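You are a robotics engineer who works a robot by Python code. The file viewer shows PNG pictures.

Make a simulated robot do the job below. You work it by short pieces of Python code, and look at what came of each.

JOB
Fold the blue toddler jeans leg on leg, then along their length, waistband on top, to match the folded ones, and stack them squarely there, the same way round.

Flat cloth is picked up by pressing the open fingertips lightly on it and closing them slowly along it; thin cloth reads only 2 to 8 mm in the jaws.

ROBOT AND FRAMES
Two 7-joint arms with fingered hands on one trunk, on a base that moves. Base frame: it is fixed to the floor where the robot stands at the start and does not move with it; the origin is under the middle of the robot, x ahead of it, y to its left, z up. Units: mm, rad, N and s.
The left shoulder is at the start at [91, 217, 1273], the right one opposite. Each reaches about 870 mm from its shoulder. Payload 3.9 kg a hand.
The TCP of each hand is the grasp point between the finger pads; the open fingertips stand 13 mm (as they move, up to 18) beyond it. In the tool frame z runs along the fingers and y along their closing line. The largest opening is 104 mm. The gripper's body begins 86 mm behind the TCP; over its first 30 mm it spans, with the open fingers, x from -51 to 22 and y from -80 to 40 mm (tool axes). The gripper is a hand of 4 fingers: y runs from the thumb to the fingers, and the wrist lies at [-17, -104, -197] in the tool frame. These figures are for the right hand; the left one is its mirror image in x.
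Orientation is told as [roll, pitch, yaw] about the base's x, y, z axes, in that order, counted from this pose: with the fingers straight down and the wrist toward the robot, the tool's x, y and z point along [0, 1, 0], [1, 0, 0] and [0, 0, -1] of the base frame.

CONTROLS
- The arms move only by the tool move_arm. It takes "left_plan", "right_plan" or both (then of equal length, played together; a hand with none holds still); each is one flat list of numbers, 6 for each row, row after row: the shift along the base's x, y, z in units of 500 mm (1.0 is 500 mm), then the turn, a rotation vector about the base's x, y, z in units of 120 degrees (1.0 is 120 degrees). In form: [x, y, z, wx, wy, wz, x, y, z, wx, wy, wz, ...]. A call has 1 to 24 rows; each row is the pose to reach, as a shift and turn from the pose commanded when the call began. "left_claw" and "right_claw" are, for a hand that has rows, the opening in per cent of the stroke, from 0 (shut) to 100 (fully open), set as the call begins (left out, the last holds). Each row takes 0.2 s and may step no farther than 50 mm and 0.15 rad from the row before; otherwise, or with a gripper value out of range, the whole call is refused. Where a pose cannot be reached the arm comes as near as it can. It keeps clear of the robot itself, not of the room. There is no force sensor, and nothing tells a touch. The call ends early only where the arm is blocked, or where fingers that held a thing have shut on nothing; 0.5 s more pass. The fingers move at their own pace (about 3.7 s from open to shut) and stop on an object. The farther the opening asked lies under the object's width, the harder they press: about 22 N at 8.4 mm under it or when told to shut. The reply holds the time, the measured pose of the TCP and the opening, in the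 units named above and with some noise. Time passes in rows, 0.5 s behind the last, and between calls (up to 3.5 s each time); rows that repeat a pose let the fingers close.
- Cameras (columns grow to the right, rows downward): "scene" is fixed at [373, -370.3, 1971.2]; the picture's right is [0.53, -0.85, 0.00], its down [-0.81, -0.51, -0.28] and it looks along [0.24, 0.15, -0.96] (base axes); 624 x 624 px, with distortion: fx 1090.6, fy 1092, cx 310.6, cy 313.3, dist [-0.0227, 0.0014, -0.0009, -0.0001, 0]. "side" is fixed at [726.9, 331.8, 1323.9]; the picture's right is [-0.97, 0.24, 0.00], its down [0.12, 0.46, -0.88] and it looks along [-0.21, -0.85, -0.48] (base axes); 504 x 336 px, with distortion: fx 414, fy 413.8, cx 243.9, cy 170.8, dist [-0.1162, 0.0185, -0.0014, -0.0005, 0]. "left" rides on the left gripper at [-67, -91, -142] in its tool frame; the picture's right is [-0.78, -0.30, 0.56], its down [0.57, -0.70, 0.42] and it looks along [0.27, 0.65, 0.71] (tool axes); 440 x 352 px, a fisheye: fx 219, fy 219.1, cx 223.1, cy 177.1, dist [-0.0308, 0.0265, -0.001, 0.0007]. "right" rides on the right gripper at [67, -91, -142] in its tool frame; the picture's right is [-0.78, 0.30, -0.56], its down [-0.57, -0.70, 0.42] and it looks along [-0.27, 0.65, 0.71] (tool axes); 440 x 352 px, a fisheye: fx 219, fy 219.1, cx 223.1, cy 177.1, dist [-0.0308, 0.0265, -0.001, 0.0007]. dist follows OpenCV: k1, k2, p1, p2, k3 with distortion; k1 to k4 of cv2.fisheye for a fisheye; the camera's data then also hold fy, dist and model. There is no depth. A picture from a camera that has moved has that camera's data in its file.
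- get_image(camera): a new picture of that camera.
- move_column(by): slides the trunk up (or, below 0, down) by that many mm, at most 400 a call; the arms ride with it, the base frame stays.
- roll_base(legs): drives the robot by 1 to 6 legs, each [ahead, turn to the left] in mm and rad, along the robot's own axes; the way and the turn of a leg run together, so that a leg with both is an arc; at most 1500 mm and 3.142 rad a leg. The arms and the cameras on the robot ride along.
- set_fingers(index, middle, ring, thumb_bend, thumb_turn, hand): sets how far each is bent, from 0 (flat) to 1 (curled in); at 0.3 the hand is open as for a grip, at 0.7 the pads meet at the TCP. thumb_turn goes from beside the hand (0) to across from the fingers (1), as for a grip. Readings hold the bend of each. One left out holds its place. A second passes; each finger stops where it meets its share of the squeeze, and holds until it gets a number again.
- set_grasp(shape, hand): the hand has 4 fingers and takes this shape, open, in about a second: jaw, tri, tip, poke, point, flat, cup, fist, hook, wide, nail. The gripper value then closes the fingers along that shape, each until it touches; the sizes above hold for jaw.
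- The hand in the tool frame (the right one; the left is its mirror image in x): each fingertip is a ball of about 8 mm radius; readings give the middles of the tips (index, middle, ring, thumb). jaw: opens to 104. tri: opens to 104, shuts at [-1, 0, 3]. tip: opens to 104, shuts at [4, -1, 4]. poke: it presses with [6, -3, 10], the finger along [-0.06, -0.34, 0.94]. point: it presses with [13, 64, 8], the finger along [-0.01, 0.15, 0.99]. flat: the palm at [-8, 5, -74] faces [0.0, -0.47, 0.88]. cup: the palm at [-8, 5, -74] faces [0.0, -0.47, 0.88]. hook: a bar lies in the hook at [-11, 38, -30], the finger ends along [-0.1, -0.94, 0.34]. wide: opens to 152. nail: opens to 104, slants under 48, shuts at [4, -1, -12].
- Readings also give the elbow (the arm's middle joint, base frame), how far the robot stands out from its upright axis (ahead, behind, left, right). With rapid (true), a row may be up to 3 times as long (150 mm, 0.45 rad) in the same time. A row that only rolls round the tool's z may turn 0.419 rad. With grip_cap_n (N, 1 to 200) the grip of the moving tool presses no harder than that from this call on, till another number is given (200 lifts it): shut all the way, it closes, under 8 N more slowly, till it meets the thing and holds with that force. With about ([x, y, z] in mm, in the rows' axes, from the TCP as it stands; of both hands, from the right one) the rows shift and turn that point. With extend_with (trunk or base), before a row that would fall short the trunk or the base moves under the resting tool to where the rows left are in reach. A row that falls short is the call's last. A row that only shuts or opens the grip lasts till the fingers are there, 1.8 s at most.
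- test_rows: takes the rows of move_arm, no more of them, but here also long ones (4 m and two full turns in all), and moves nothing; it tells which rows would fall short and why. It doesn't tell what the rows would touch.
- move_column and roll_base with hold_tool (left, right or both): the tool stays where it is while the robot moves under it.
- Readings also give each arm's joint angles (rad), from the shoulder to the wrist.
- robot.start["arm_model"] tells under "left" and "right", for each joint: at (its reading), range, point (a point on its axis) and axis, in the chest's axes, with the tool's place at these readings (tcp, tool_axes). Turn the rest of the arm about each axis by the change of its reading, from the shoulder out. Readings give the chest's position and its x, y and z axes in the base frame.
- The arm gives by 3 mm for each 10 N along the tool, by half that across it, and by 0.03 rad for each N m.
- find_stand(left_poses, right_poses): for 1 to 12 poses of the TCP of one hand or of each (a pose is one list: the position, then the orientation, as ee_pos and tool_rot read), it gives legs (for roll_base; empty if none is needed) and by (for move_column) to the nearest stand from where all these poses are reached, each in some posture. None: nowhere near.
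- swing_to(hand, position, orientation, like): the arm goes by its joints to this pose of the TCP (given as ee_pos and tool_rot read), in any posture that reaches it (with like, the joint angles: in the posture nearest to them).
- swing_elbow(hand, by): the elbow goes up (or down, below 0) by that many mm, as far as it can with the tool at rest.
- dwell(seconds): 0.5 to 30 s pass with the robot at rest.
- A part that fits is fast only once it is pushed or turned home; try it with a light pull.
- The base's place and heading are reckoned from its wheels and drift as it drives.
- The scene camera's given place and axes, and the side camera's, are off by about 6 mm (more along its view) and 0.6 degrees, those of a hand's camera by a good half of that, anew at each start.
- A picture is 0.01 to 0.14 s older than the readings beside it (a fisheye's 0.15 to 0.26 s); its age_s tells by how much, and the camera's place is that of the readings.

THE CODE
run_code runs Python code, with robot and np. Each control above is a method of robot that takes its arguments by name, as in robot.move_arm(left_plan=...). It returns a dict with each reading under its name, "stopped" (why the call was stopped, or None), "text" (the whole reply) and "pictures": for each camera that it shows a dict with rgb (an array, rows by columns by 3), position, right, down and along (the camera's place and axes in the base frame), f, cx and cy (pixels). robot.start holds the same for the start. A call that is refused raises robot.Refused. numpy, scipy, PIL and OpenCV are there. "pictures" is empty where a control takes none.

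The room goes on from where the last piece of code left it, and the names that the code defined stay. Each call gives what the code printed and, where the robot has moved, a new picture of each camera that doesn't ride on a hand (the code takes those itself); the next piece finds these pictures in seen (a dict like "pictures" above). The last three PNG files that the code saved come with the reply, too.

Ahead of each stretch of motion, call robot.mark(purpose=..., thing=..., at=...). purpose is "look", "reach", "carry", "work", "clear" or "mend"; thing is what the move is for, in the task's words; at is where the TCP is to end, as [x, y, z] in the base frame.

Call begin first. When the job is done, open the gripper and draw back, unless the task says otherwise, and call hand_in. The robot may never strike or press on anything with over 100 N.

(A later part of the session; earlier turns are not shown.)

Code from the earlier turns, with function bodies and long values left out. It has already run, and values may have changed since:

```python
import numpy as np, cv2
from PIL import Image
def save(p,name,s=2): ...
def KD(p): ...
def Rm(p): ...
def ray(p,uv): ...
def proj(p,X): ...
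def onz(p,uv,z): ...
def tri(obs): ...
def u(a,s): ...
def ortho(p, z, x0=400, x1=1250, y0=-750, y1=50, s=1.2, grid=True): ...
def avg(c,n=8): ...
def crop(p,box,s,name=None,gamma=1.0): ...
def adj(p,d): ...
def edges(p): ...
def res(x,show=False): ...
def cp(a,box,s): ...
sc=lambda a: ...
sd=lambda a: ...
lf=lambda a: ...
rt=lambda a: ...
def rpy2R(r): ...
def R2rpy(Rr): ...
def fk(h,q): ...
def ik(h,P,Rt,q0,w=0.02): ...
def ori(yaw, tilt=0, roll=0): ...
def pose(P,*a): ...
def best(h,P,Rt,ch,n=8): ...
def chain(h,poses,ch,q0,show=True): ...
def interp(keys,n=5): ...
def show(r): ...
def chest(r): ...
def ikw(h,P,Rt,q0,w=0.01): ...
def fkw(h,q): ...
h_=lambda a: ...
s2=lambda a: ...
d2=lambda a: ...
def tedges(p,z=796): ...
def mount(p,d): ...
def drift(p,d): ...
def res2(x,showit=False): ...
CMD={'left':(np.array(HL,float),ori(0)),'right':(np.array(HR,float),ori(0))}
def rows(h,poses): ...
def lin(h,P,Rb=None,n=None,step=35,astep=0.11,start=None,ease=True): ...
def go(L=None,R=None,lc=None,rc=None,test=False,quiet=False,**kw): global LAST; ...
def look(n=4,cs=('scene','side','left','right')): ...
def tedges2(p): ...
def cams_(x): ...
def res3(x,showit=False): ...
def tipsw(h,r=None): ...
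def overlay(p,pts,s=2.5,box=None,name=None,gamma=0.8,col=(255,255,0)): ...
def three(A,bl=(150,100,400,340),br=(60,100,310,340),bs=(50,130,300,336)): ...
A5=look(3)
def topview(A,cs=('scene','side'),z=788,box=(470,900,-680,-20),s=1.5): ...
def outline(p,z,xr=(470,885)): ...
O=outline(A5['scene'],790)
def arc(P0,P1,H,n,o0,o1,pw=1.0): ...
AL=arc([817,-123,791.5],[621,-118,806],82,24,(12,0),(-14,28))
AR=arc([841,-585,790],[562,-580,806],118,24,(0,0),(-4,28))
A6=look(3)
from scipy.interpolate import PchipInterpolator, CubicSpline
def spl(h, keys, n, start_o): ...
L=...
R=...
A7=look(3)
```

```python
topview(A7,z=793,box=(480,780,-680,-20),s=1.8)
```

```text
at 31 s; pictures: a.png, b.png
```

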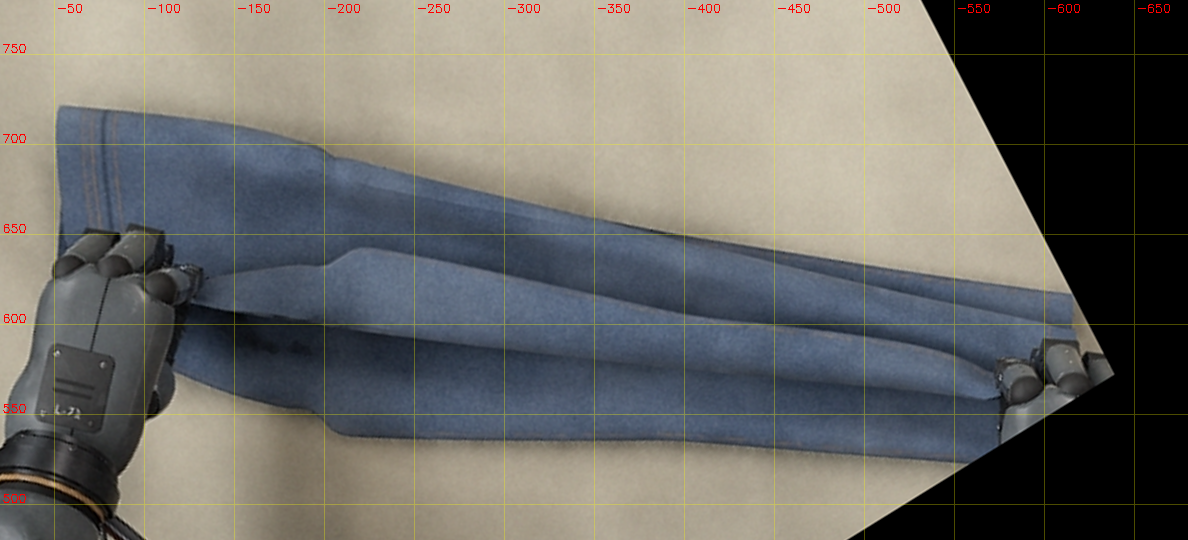

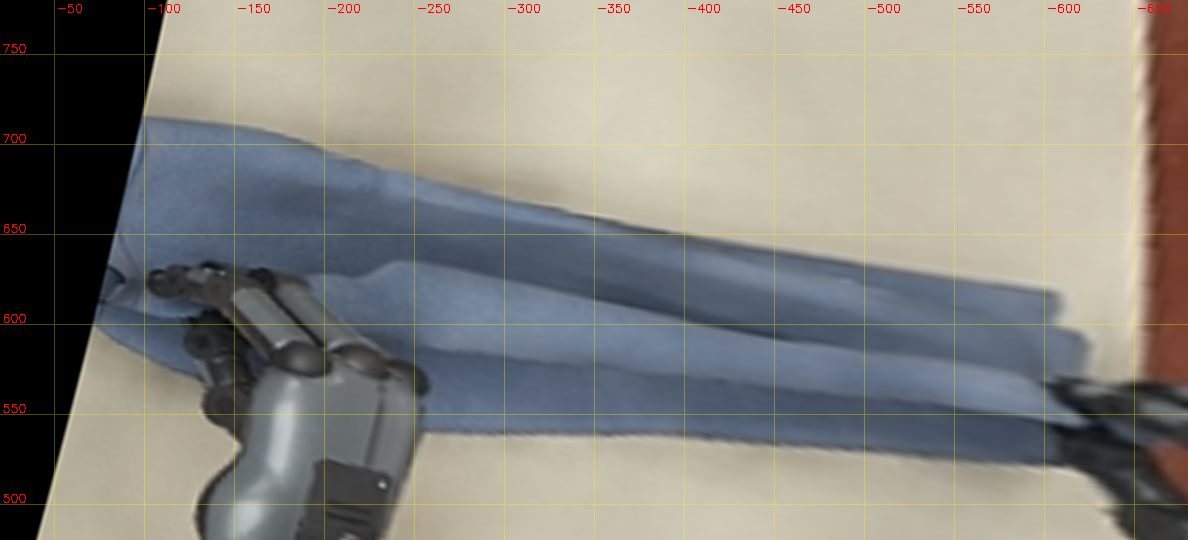

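```python
go(lin('left',[622,-117,808],ori(-13,30),n=4),lin('right',[574,-578,806],ori(-4,30),n=4))
A8=look(3); topview(A8,z=793,box=(480,780,-680,-20),s=1.8)
```

```text
left [622.4, -117.9, 808.4] err [ 0.4 -0.9  0.4] rot [0.003, -0.524, -0.227] w 0.0 
   q [-0.513, 0.525, -0.311, 1.857, -0.759, -0.08, 1.119] 
   bend [0.7, 0.71, 0.72, 0.68, 1.0] tips [[-7.2, 2.7, 5.2], [11.1, 1.7, 4.4], [28.9, 0.1, -0.6], [-0.2, -12.1, 2.8]]
right [573.5, -578.3, 805.5] err [-0.5 -0.3 -0.5] rot [-0.002, -0.522, -0.07] w 0.0 
   q [-0.574, 0.546, -0.464, 1.911, -1.285, -0.447, 1.7] 
   bend [0.69, 0.71, 0.72, 0.7, 1.0] tips [[7.9, 6.2, 4.9], [-11.5, 2.6, 6.1], [-29.1, -0.1, 0.2], [0.9, -10.6, 3.2]]
at 32 s; pictures: scene, side, a.png, b.png
```

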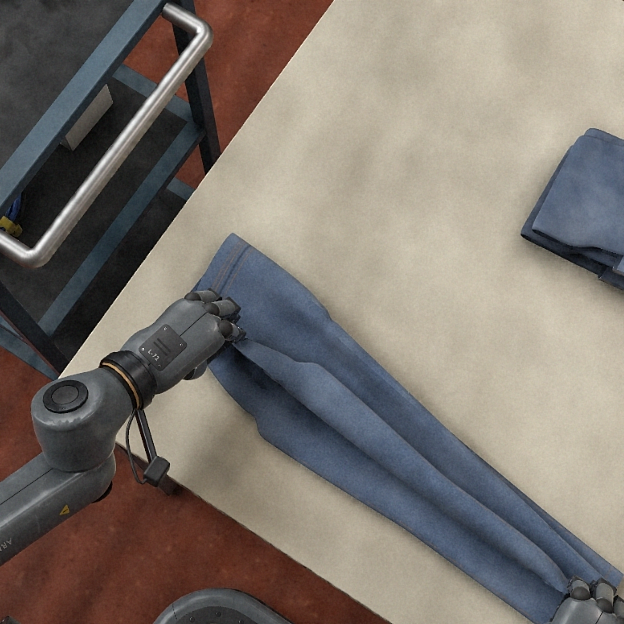

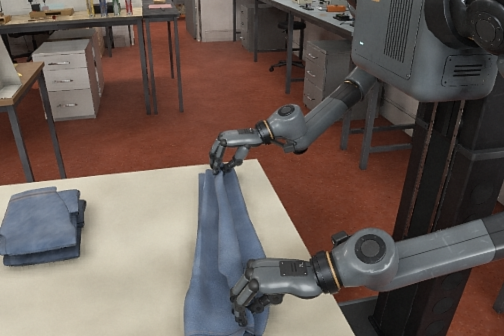

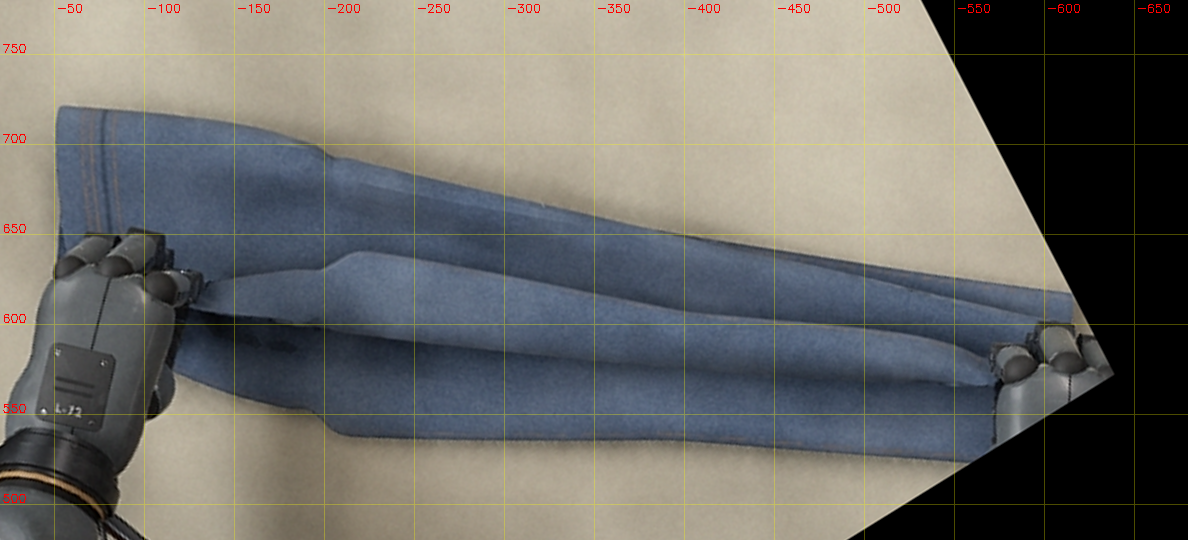

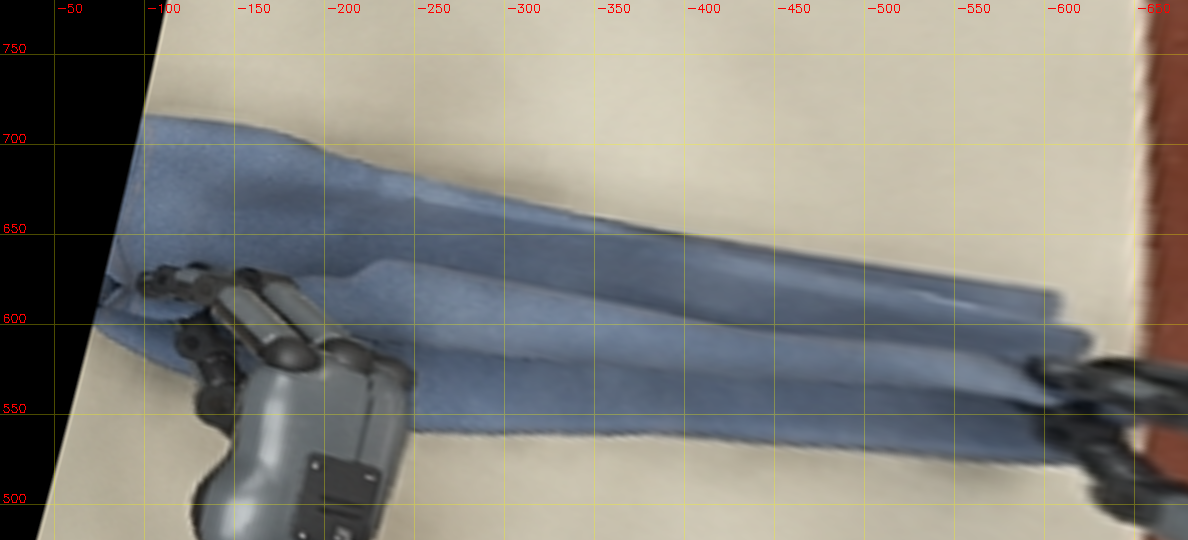

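```python
robot.mark(purpose='mend',thing='cuff of the top leg: line it up with the lower leg',at=[573,-578,806])
R=spl('right',[([596,-578,834],(-4,28)),([628,-578,858],(-4,26)),([652,-578,860],(-4,26)),([646,-578,846],(-4,27)),([622,-578,836],(-4,28)),([596,-578,824],(-4,30)),([576,-578,808],(-4,30))],16,(-4,30))
go(None,R)
A8=look(3); topview(A8,z=793,box=(480,780,-680,-20),s=1.8)
```

```text
right [575.3, -578.0, 808.1] err [-0.7  0.   0.1] rot [0.003, -0.524, -0.071] w 0.0 
   q [-0.586, 0.513, -0.443, 1.918, -1.272, -0.421, 1.66] 
   bend [0.69, 0.7, 0.72, 0.7, 1.0] tips [[7.9, 6.2, 4.9], [-11.5, 2.6, 6.1], [-29.1, -0.1, 0.2], [0.9, -10.6, 3.2]]
at 35 s; pictures: scene, side, a.png, b.png
```

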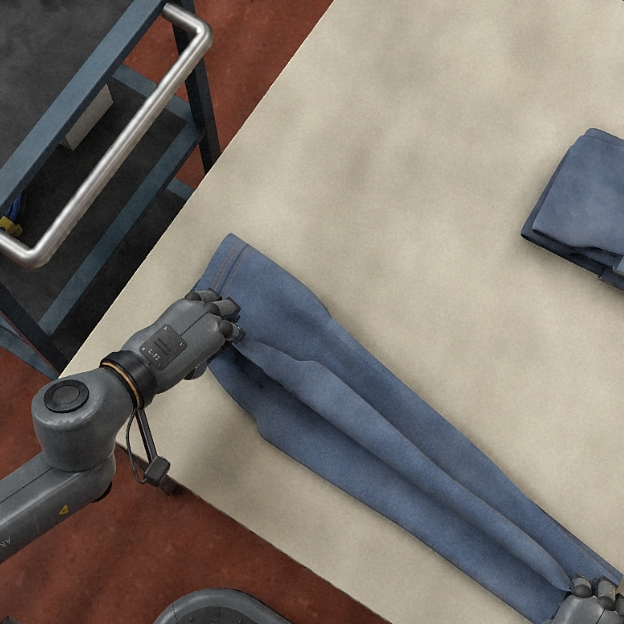

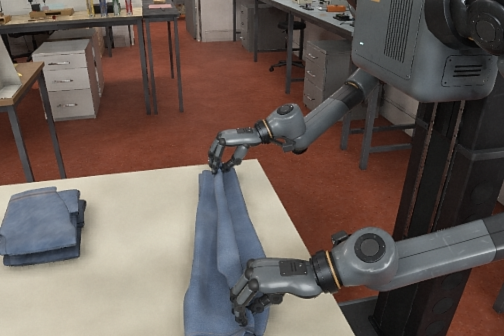

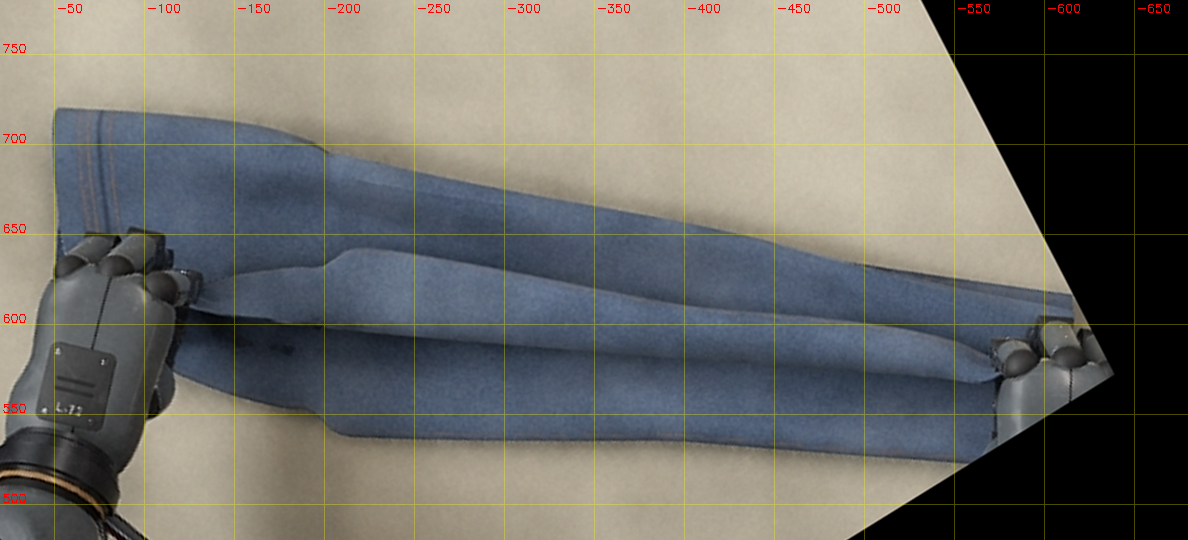

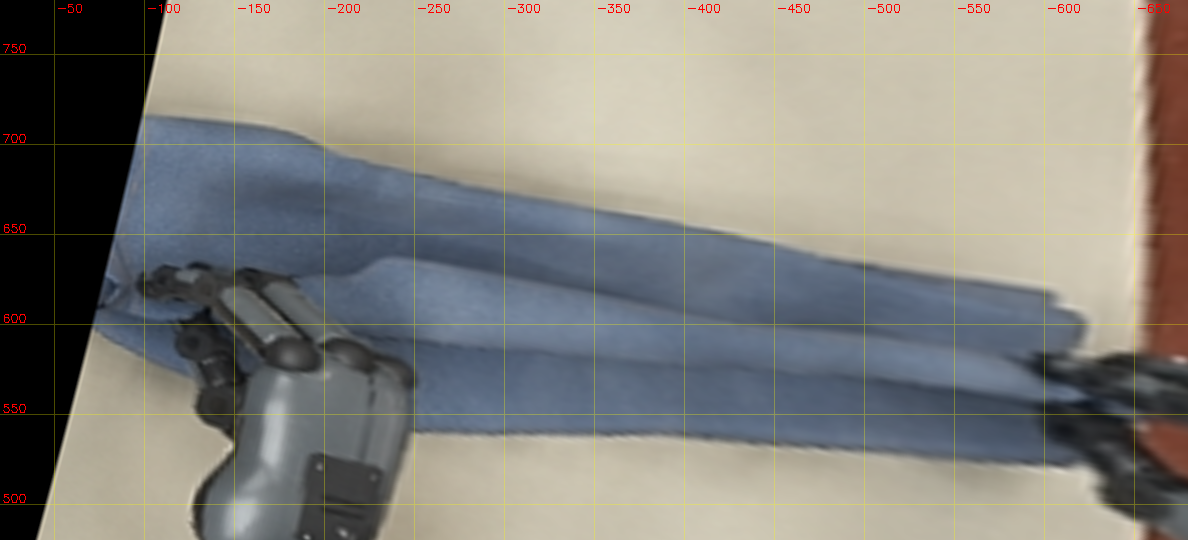

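```python
robot.mark(purpose='clear',thing='top leg of the blue toddler jeans',at=[590,-115,822])
L=spl('left',[([618,-117,812],(-13,26)),([607,-115,818],(-13,19)),([590,-112,822],(-13,12))],8,(-13,30))
R=spl('right',[([572,-578,812],(-4,26)),([561,-578,818],(-4,19)),([546,-578,822],(-4,12))],8,(-4,30))
go(L,R,lc=40,rc=40)
A9=look(3); three(A9,(100,60,440,352),(0,60,340,352),(130,110,380,336))
```

```text
left [590.0, -112.6, 821.4] err [ 0.  -0.6 -0.6] rot [-0.005, -0.212, -0.223] w 42.2 
   q [-0.351, 1.114, -0.606, 2.131, -0.288, -0.531, 1.21] 
   bend [0.54, 0.54, 0.54, 0.53, 1.0] tips [[-8.9, 28.8, 3.3], [10.9, 29.1, 4.1], [32.5, 29.6, -0.2], [-0.6, -30.1, 3.6]]
right [545.3, -578.1, 822.1] err [-0.7 -0.1  0.1] rot [0.002, -0.208, -0.07] w 41.6 
   q [-0.499, 0.77, -0.597, 2.208, -0.501, -0.813, 1.159] 
   bend [0.54, 0.54, 0.54, 0.54, 1.0] tips [[8.5, 29.0, 4.1], [-11.5, 29.2, 3.6], [-31.9, 29.2, 0.2], [0.2, -29.8, 3.0]]
at 37 s; pictures: scene, side, a.png, b.png, c.png
```

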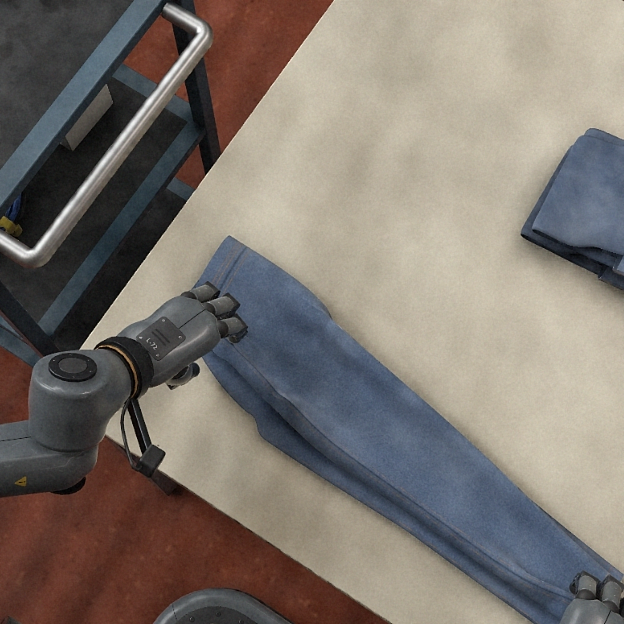

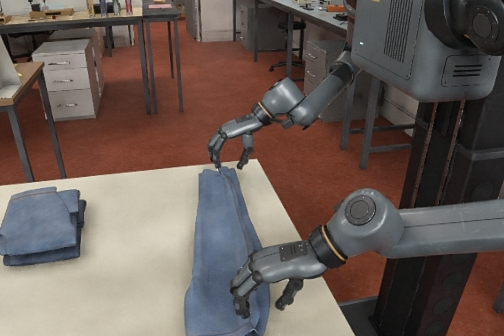

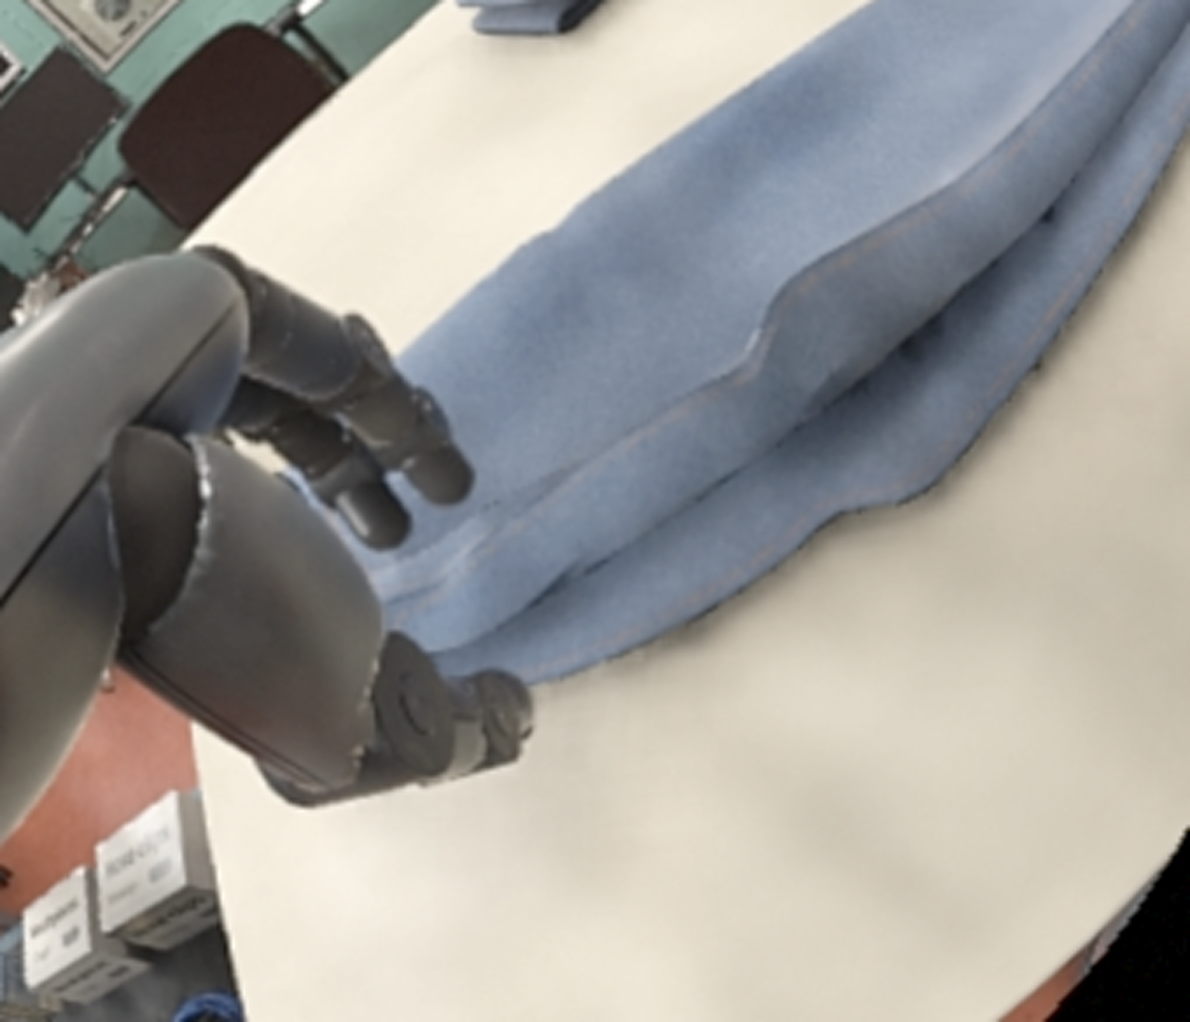

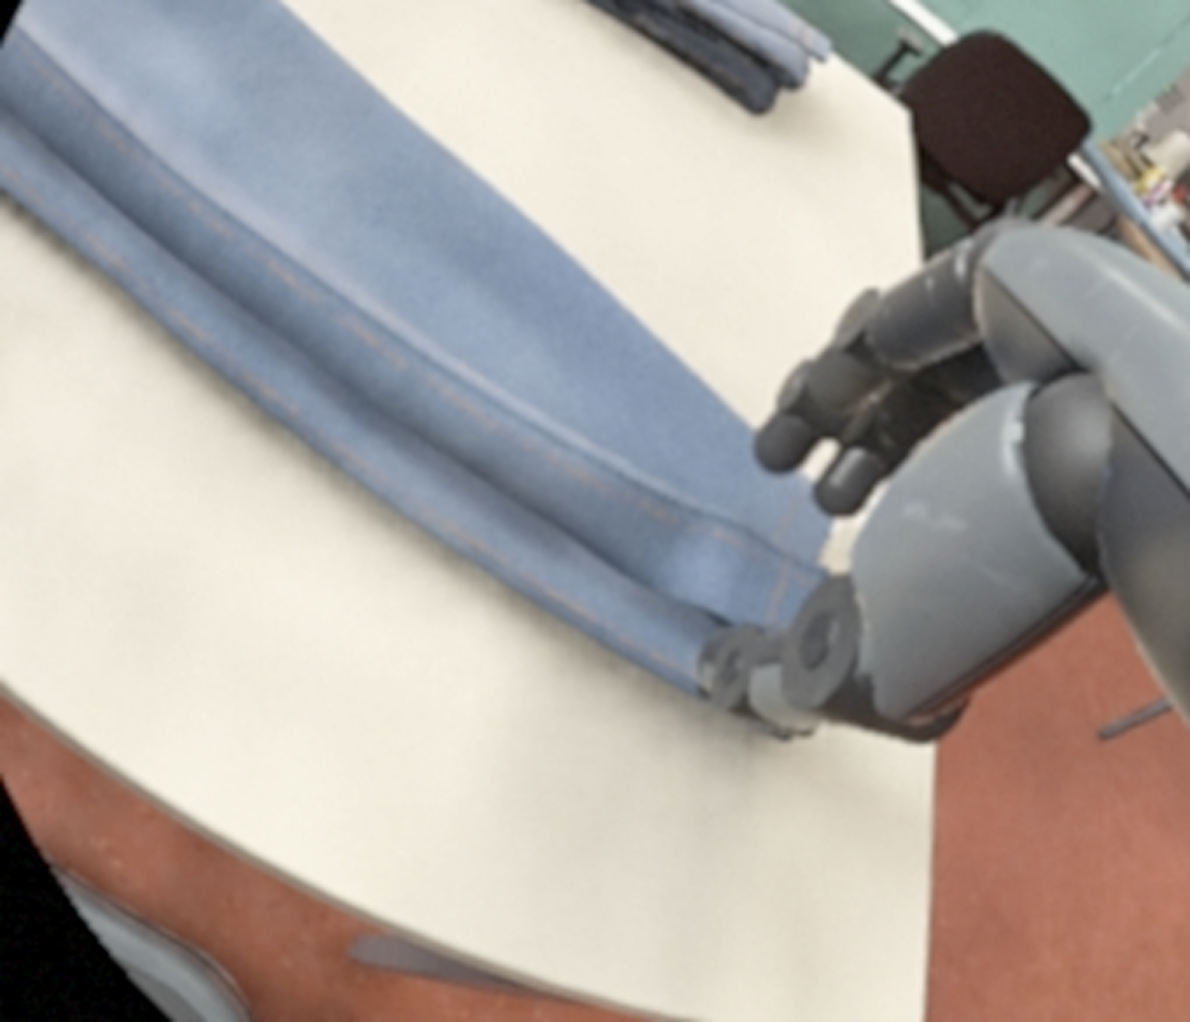

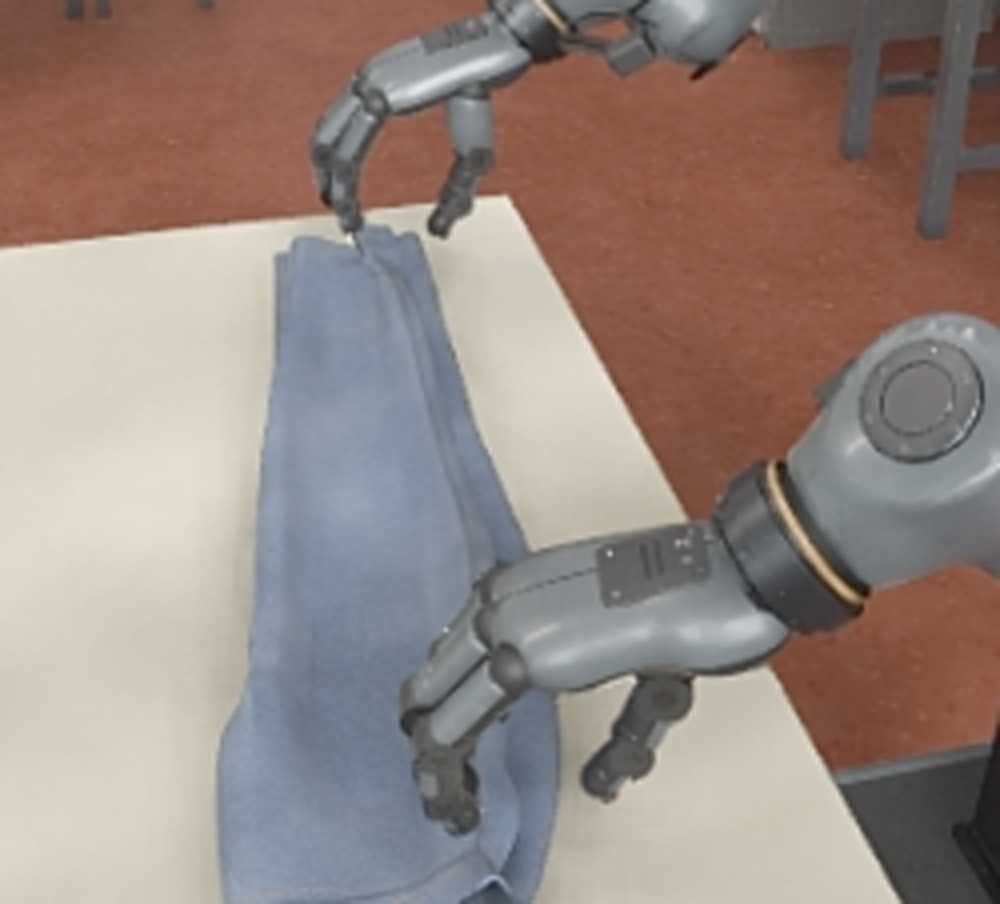

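```python
topview(A9,z=796,box=(480,780,-680,-20),s=1.8)
crop(A9['scene'],(400,440,624,624),5,'c.png',0.7);
```

```text
at 37 s; pictures: a.png, b.png, c.png
```

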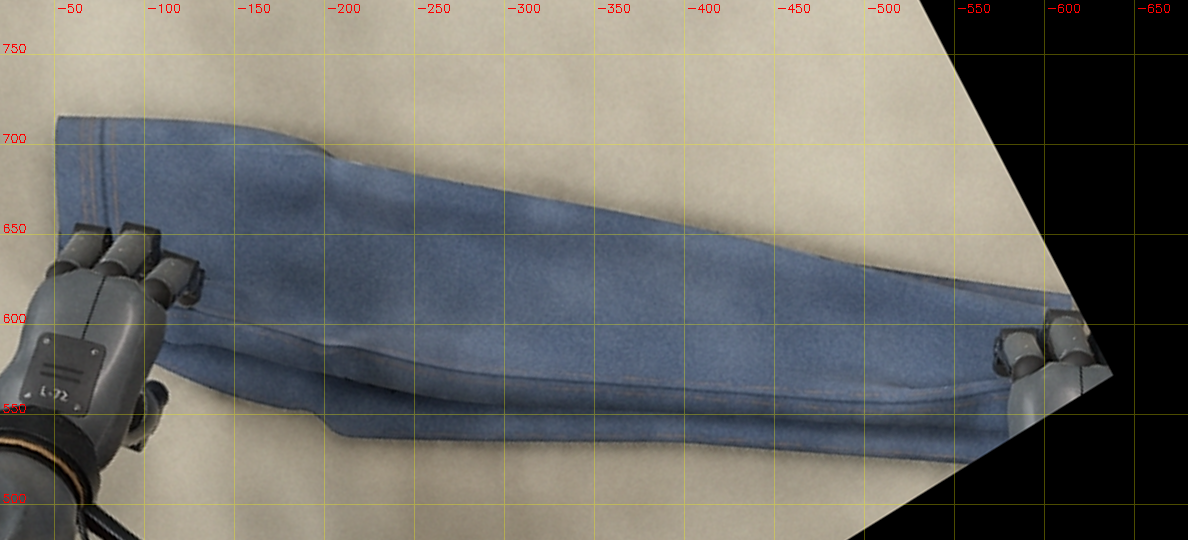

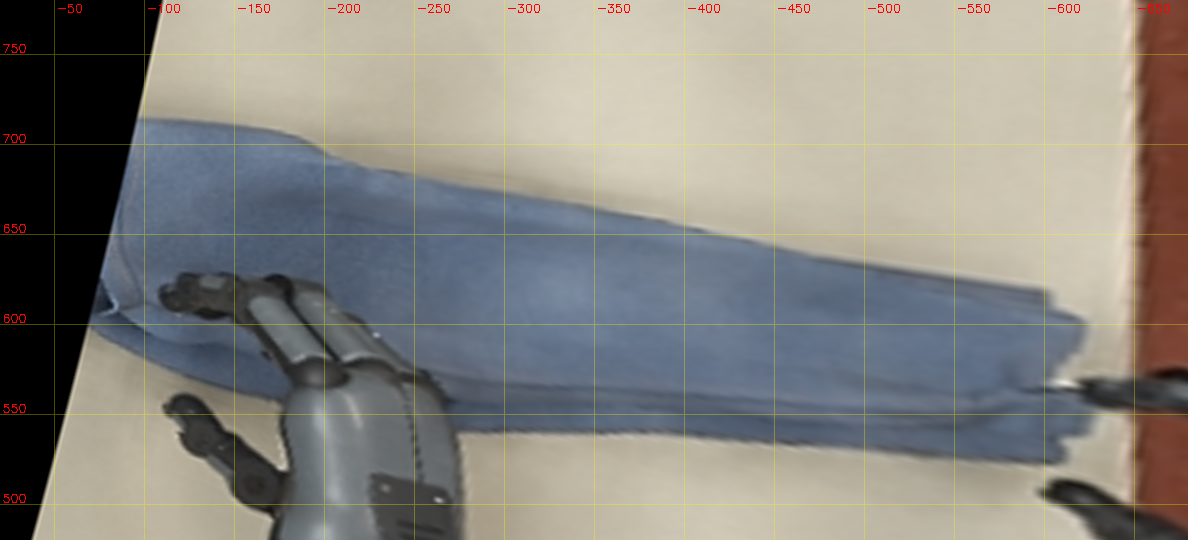

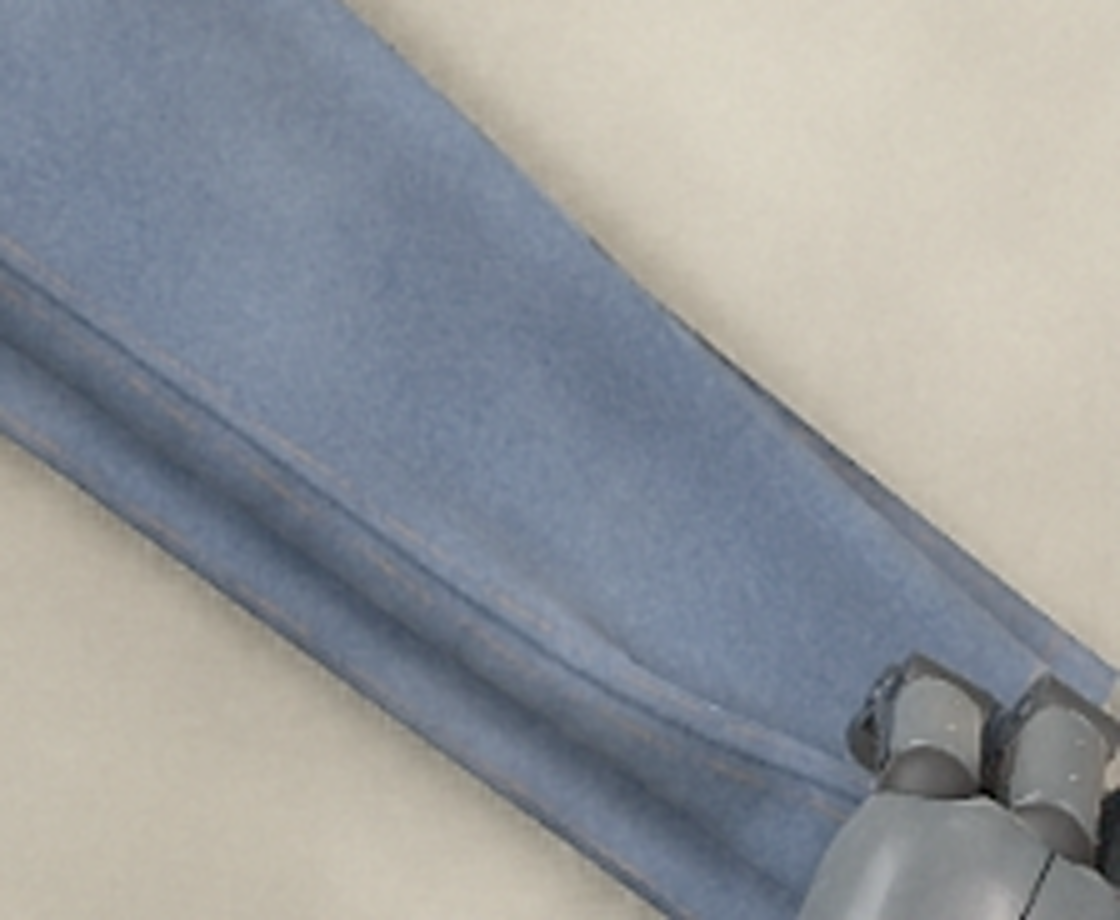

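```python
np.set_printoptions(precision=1,suppress=True,linewidth=170)
def fromortho(p,xy,z): return proj(p,[xy[0],xy[1],z])[0]
Sc=A9['scene'];Lc=A9['left'];Rc=A9['right']
# intersect hand-camera rays of the seam with the scene camera's sheet through the seam
seam=np.array([[609,-125],[600,-160],[589,-195],[588,-212],[578,-260],[571,-300],[566,-400],[562,-460],[558,-520],[560,-545],[566,-575],[568,-600]])
def cross(p,uv,curve,z0=796,ref=Sc):
    best=None
    for z in np.arange(780,840,0.5):
        X=onz(p,uv,z)[0]; Xs=onz(ref,proj(ref,X),z0)[0]
        d=abs(np.interp(-Xs[1],-curve[:,1],curve[:,0])-Xs[0])
        if best is None or d<best[0]: best=(d,X)
    return best[1]
for a in [(480,545),(600,455),(700,385),(780,295),(950,185),(1100,40)]: print('L',cross(Lc,cp(a,(100,60),3.5),seam))
for a in [(30,40),(200,200),(400,340),(560,440),(700,510),(790,555)]: print('R',cross(Rc,cp(a,(0,60),3.5),seam))
low=np.array([[577,-110],[560,-150],[552,-190],[538,-212],[536,-300],[536,-400],[530,-480],[523,-560],[521,-615]])
for a in [(600,660),(840,512),(920,492),(1100,270)]: print('L low',cross(Lc,cp(a,(100,60),3.5),low))
for a in [(30,215),(300,440),(600,635)]: print('R low',cross(Rc,cp(a,(0,60),3.5),low))
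print(tipsw('left'),tipsw('right'))
crop(A9['side'],(180,155,290,336),6,'a.png',0.7);crop(A9['right'],(120,140,280,290),6,'b.png',0.7);crop(A9['left'],(170,130,350,280),6,'c.png',0.7);
```

```text
L [ 607.7 -120.4  803.5]
L [ 598.7 -158.7  807. ]
L [ 589.8 -187.3  809.5]
L [ 584.3 -214.5  817.5]
L [ 574.  -271.1  810. ]
L [ 566.5 -354.6  806.5]
R [ 570.9 -306.1  795.5]
R [ 567.5 -396.6  788. ]
R [ 561.5 -472.8  794.5]
R [ 557.8 -521.9  799.5]
R [ 563.6 -564.5  798. ]
R [ 567.5 -595.9  796.5]
L low [ 571.6 -124.6  780. ]
L low [ 552.2 -190.4  784.5]
L low [ 541.7 -207.2  781. ]
L low [ 537.9 -286.2  784. ]
R low [ 533.3 -358.1  780. ]
R low [ 528.7 -465.1  780. ]
R low [ 524.9 -554.3  780. ]
[[ 616.2 -127.7  824.3]
 [ 621.  -108.5  823.5]
 [ 625.4  -87.3  827.7]
 [ 561.9 -106.9  811.6]] [[ 575.  -571.7  824.1]
 [ 573.7 -591.6  824.6]
 [ 571.6 -611.9  827.9]
 [ 516.8 -575.9  813. ]]
at 37 s; pictures: a.png, b.png, c.png
```

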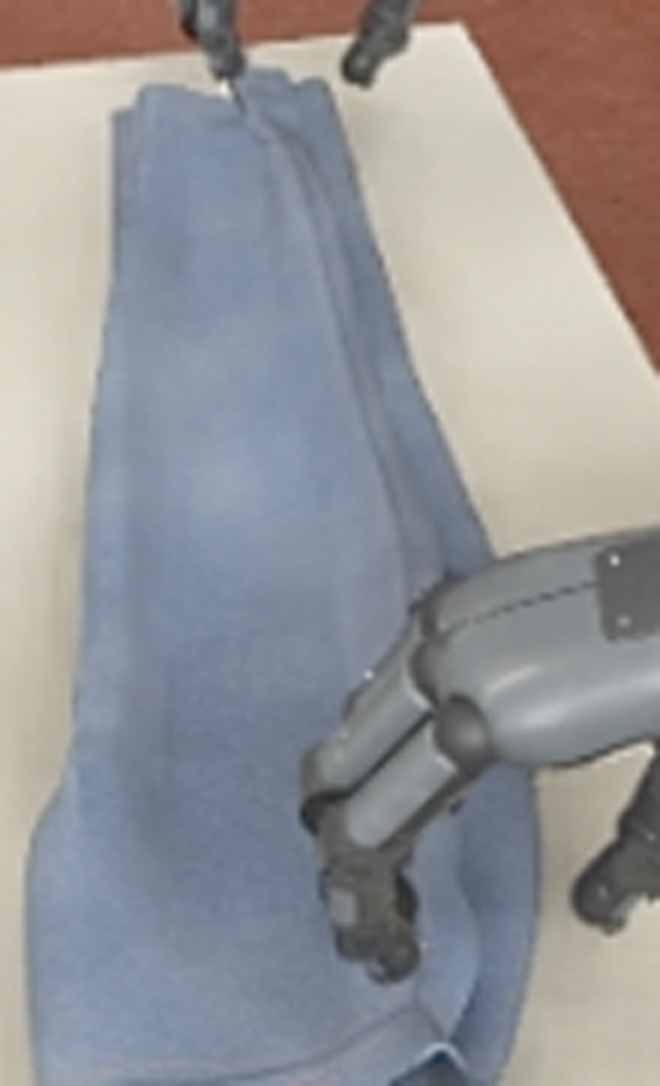

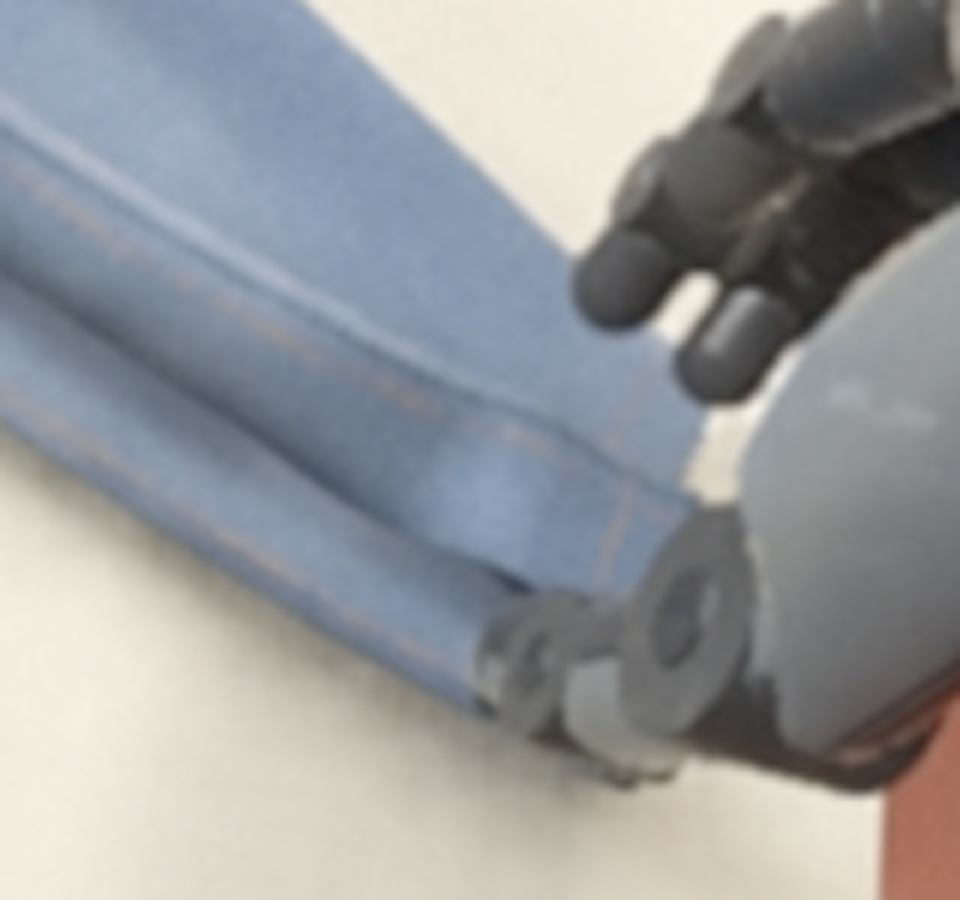

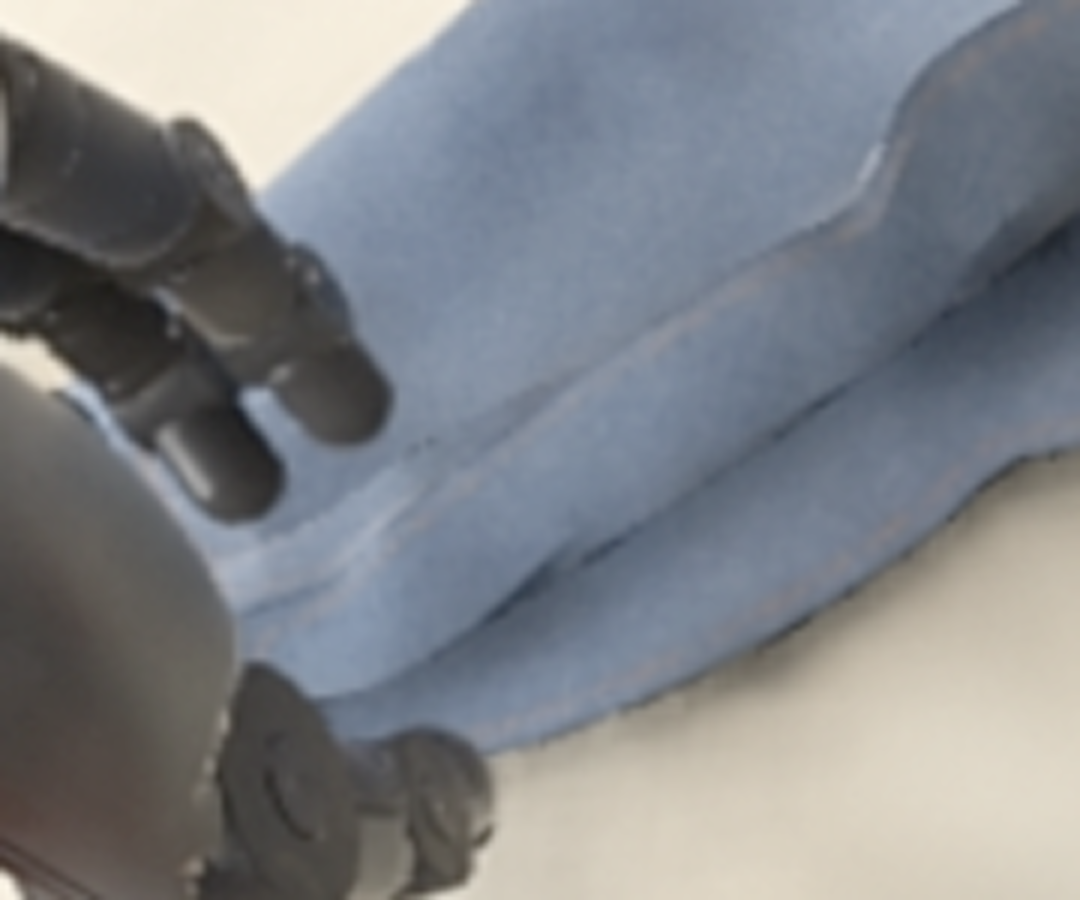

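```python
robot.mark(purpose='mend',thing='curled outer seam of the top leg: smooth it flat',at=[632,-135,796])
L=spl('left',[([600,-116,836],(-13,6)),([622,-126,838],(-13,0)),([634,-135,820],(-13,-2)),([633,-135,796],(-13,-2))],12,(-13,12))
R=spl('right',[([556,-576,834],(-4,6)),([578,-572,834],(-4,0)),([590,-568,818],(-4,-2)),([589,-568,794],(-4,-2))],12,(-4,12))
go(L,R,lc=8,rc=6)
A10=look(3); three(A10,(150,100,400,340),(60,100,310,340),(130,110,380,336))
```

```text
left [633.2, -135.5, 797.6] err [ 0.2 -0.5  1.6] rot [0.002, 0.031, -0.229] w 8.0 
   q [0.106, 1.114, -0.881, 2.047, 0.216, -0.792, 1.002] 
   bend [0.67, 0.67, 0.67, 0.67, 1.0] tips [[-7.8, 11.3, 3.6], [11.0, 12.7, 4.2], [30.8, 12.3, 0.0], [-0.2, -12.9, 3.2]]
right [588.8, -568.5, 794.9] err [-0.2 -0.5  0.9] rot [0.002, 0.033, -0.072] w 5.9 
   q [-0.18, 0.749, -0.658, 2.1, -0.054, -1.068, 0.977] 
   bend [0.68, 0.68, 0.67, 0.68, 1.0] tips [[8.0, 11.4, 4.3], [-11.0, 11.1, 3.7], [-30.1, 12.4, 0.1], [0.3, -12.2, 3.2]]
at 40 s; pictures: scene, side, a.png, b.png, c.png
```

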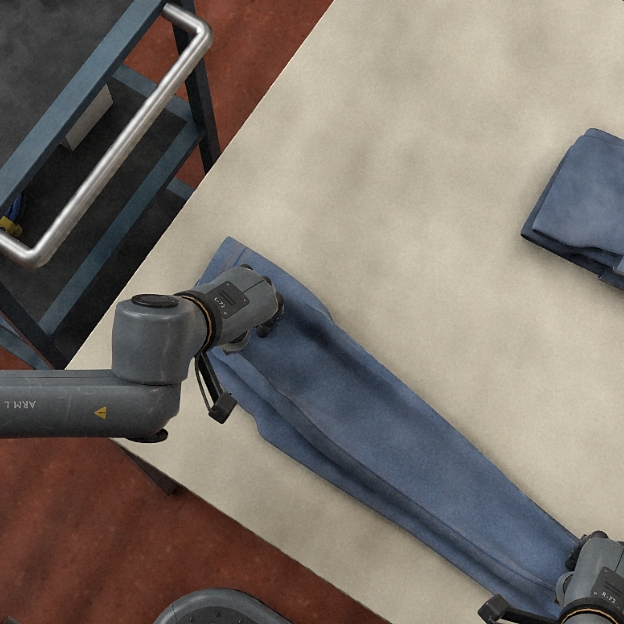

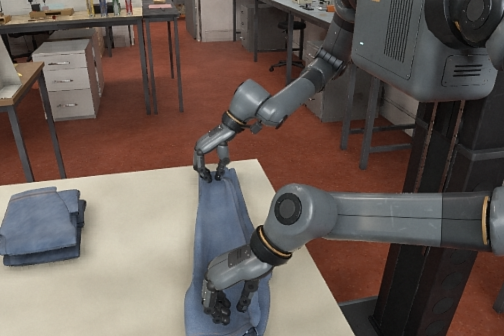

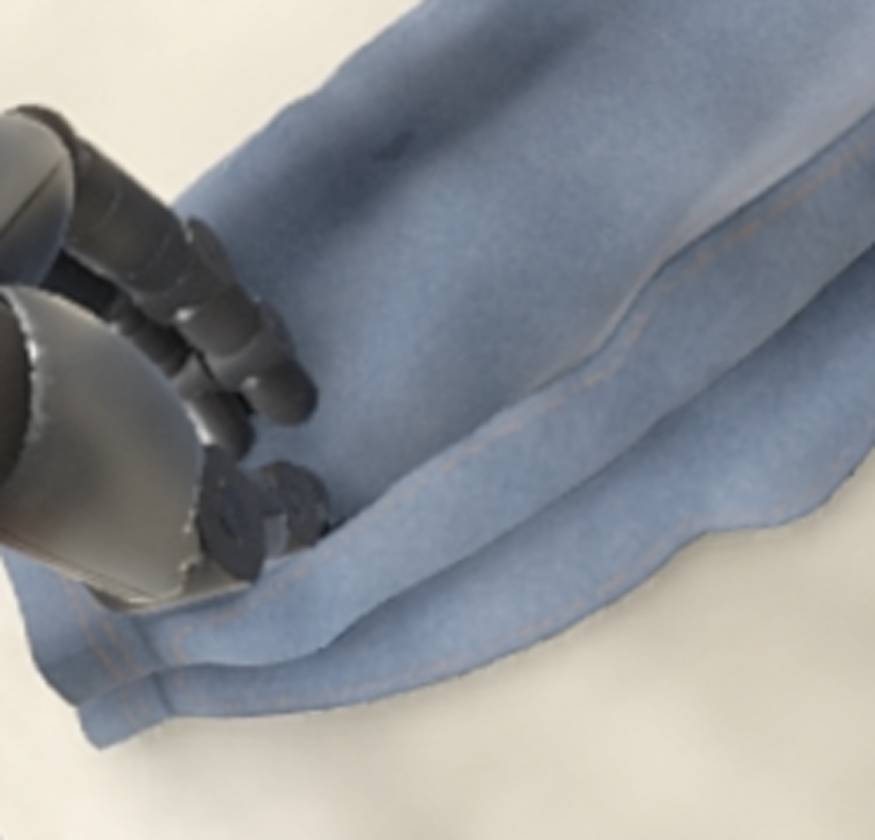

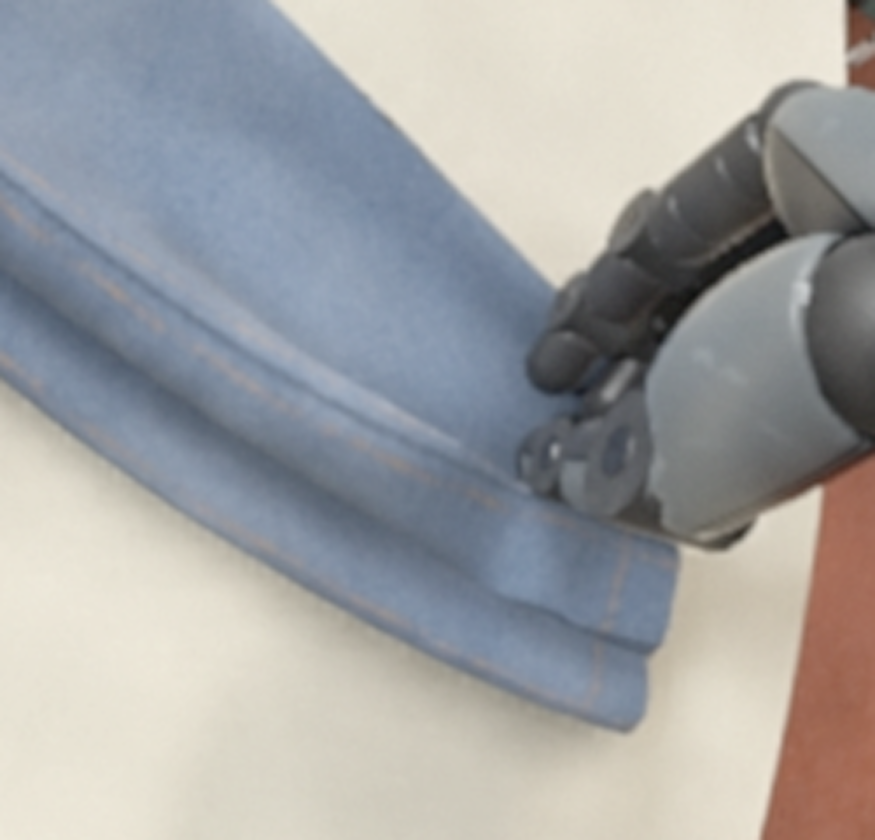

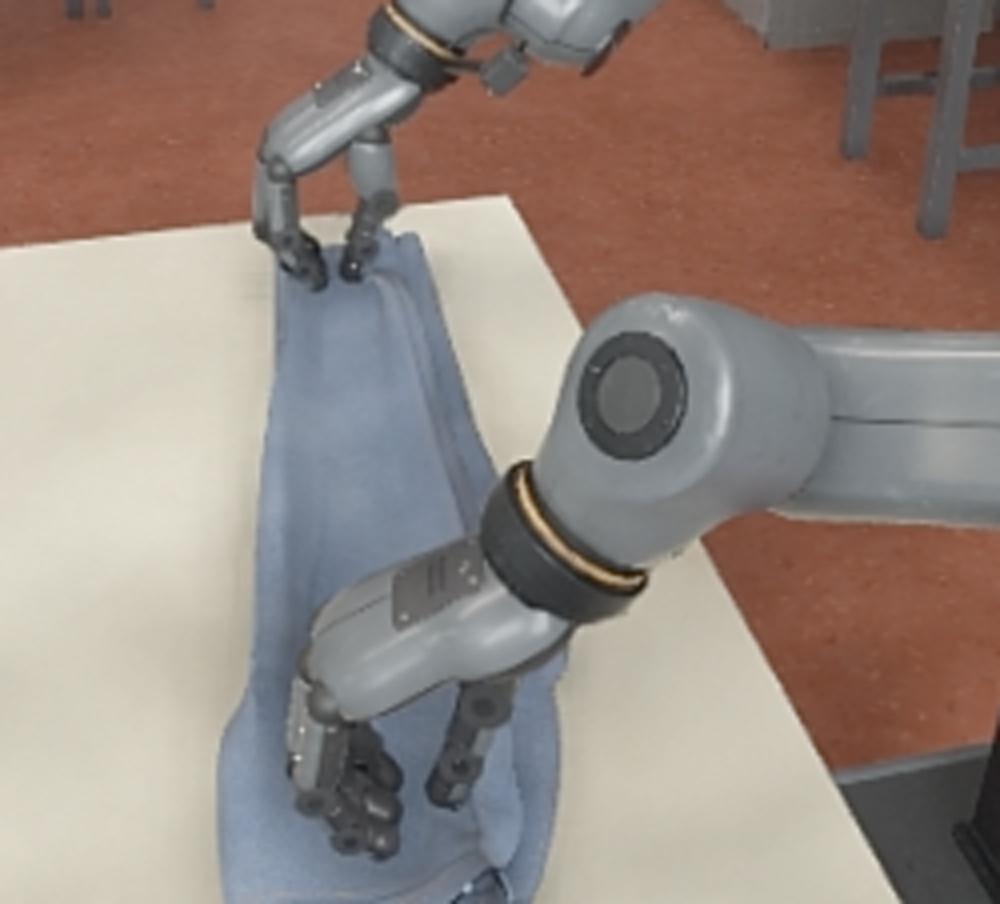

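```python
for h in ['right','left']:
    r=robot.set_fingers(hand=h,thumb_bend=0.28); LAST=r
    print(h,r[h+'_ee_pos'],r[h+'_bend'],r[h+'_fingertips'],r['stopped'])
A11=look(3); three(A11,(150,100,400,340),(60,100,310,340),(130,110,380,336))
```

```text
right [588.9, -568.4, 794.5] [0.68, 0.68, 0.67, 0.36, 1.0] [[8.0, 11.4, 4.3], [-11.0, 11.1, 3.7], [-30.1, 12.4, 0.1], [-8.1, -59.6, -0.1]] None
left [633.7, -136.3, 797.3] [0.68, 0.67, 0.67, 0.35, 1.0] [[-8.2, 12.2, 2.9], [11.2, 11.0, 4.3], [30.8, 12.3, 0.0], [7.8, -60.6, -0.1]] None
at 43 s; pictures: scene, side, a.png, b.png, c.png
```

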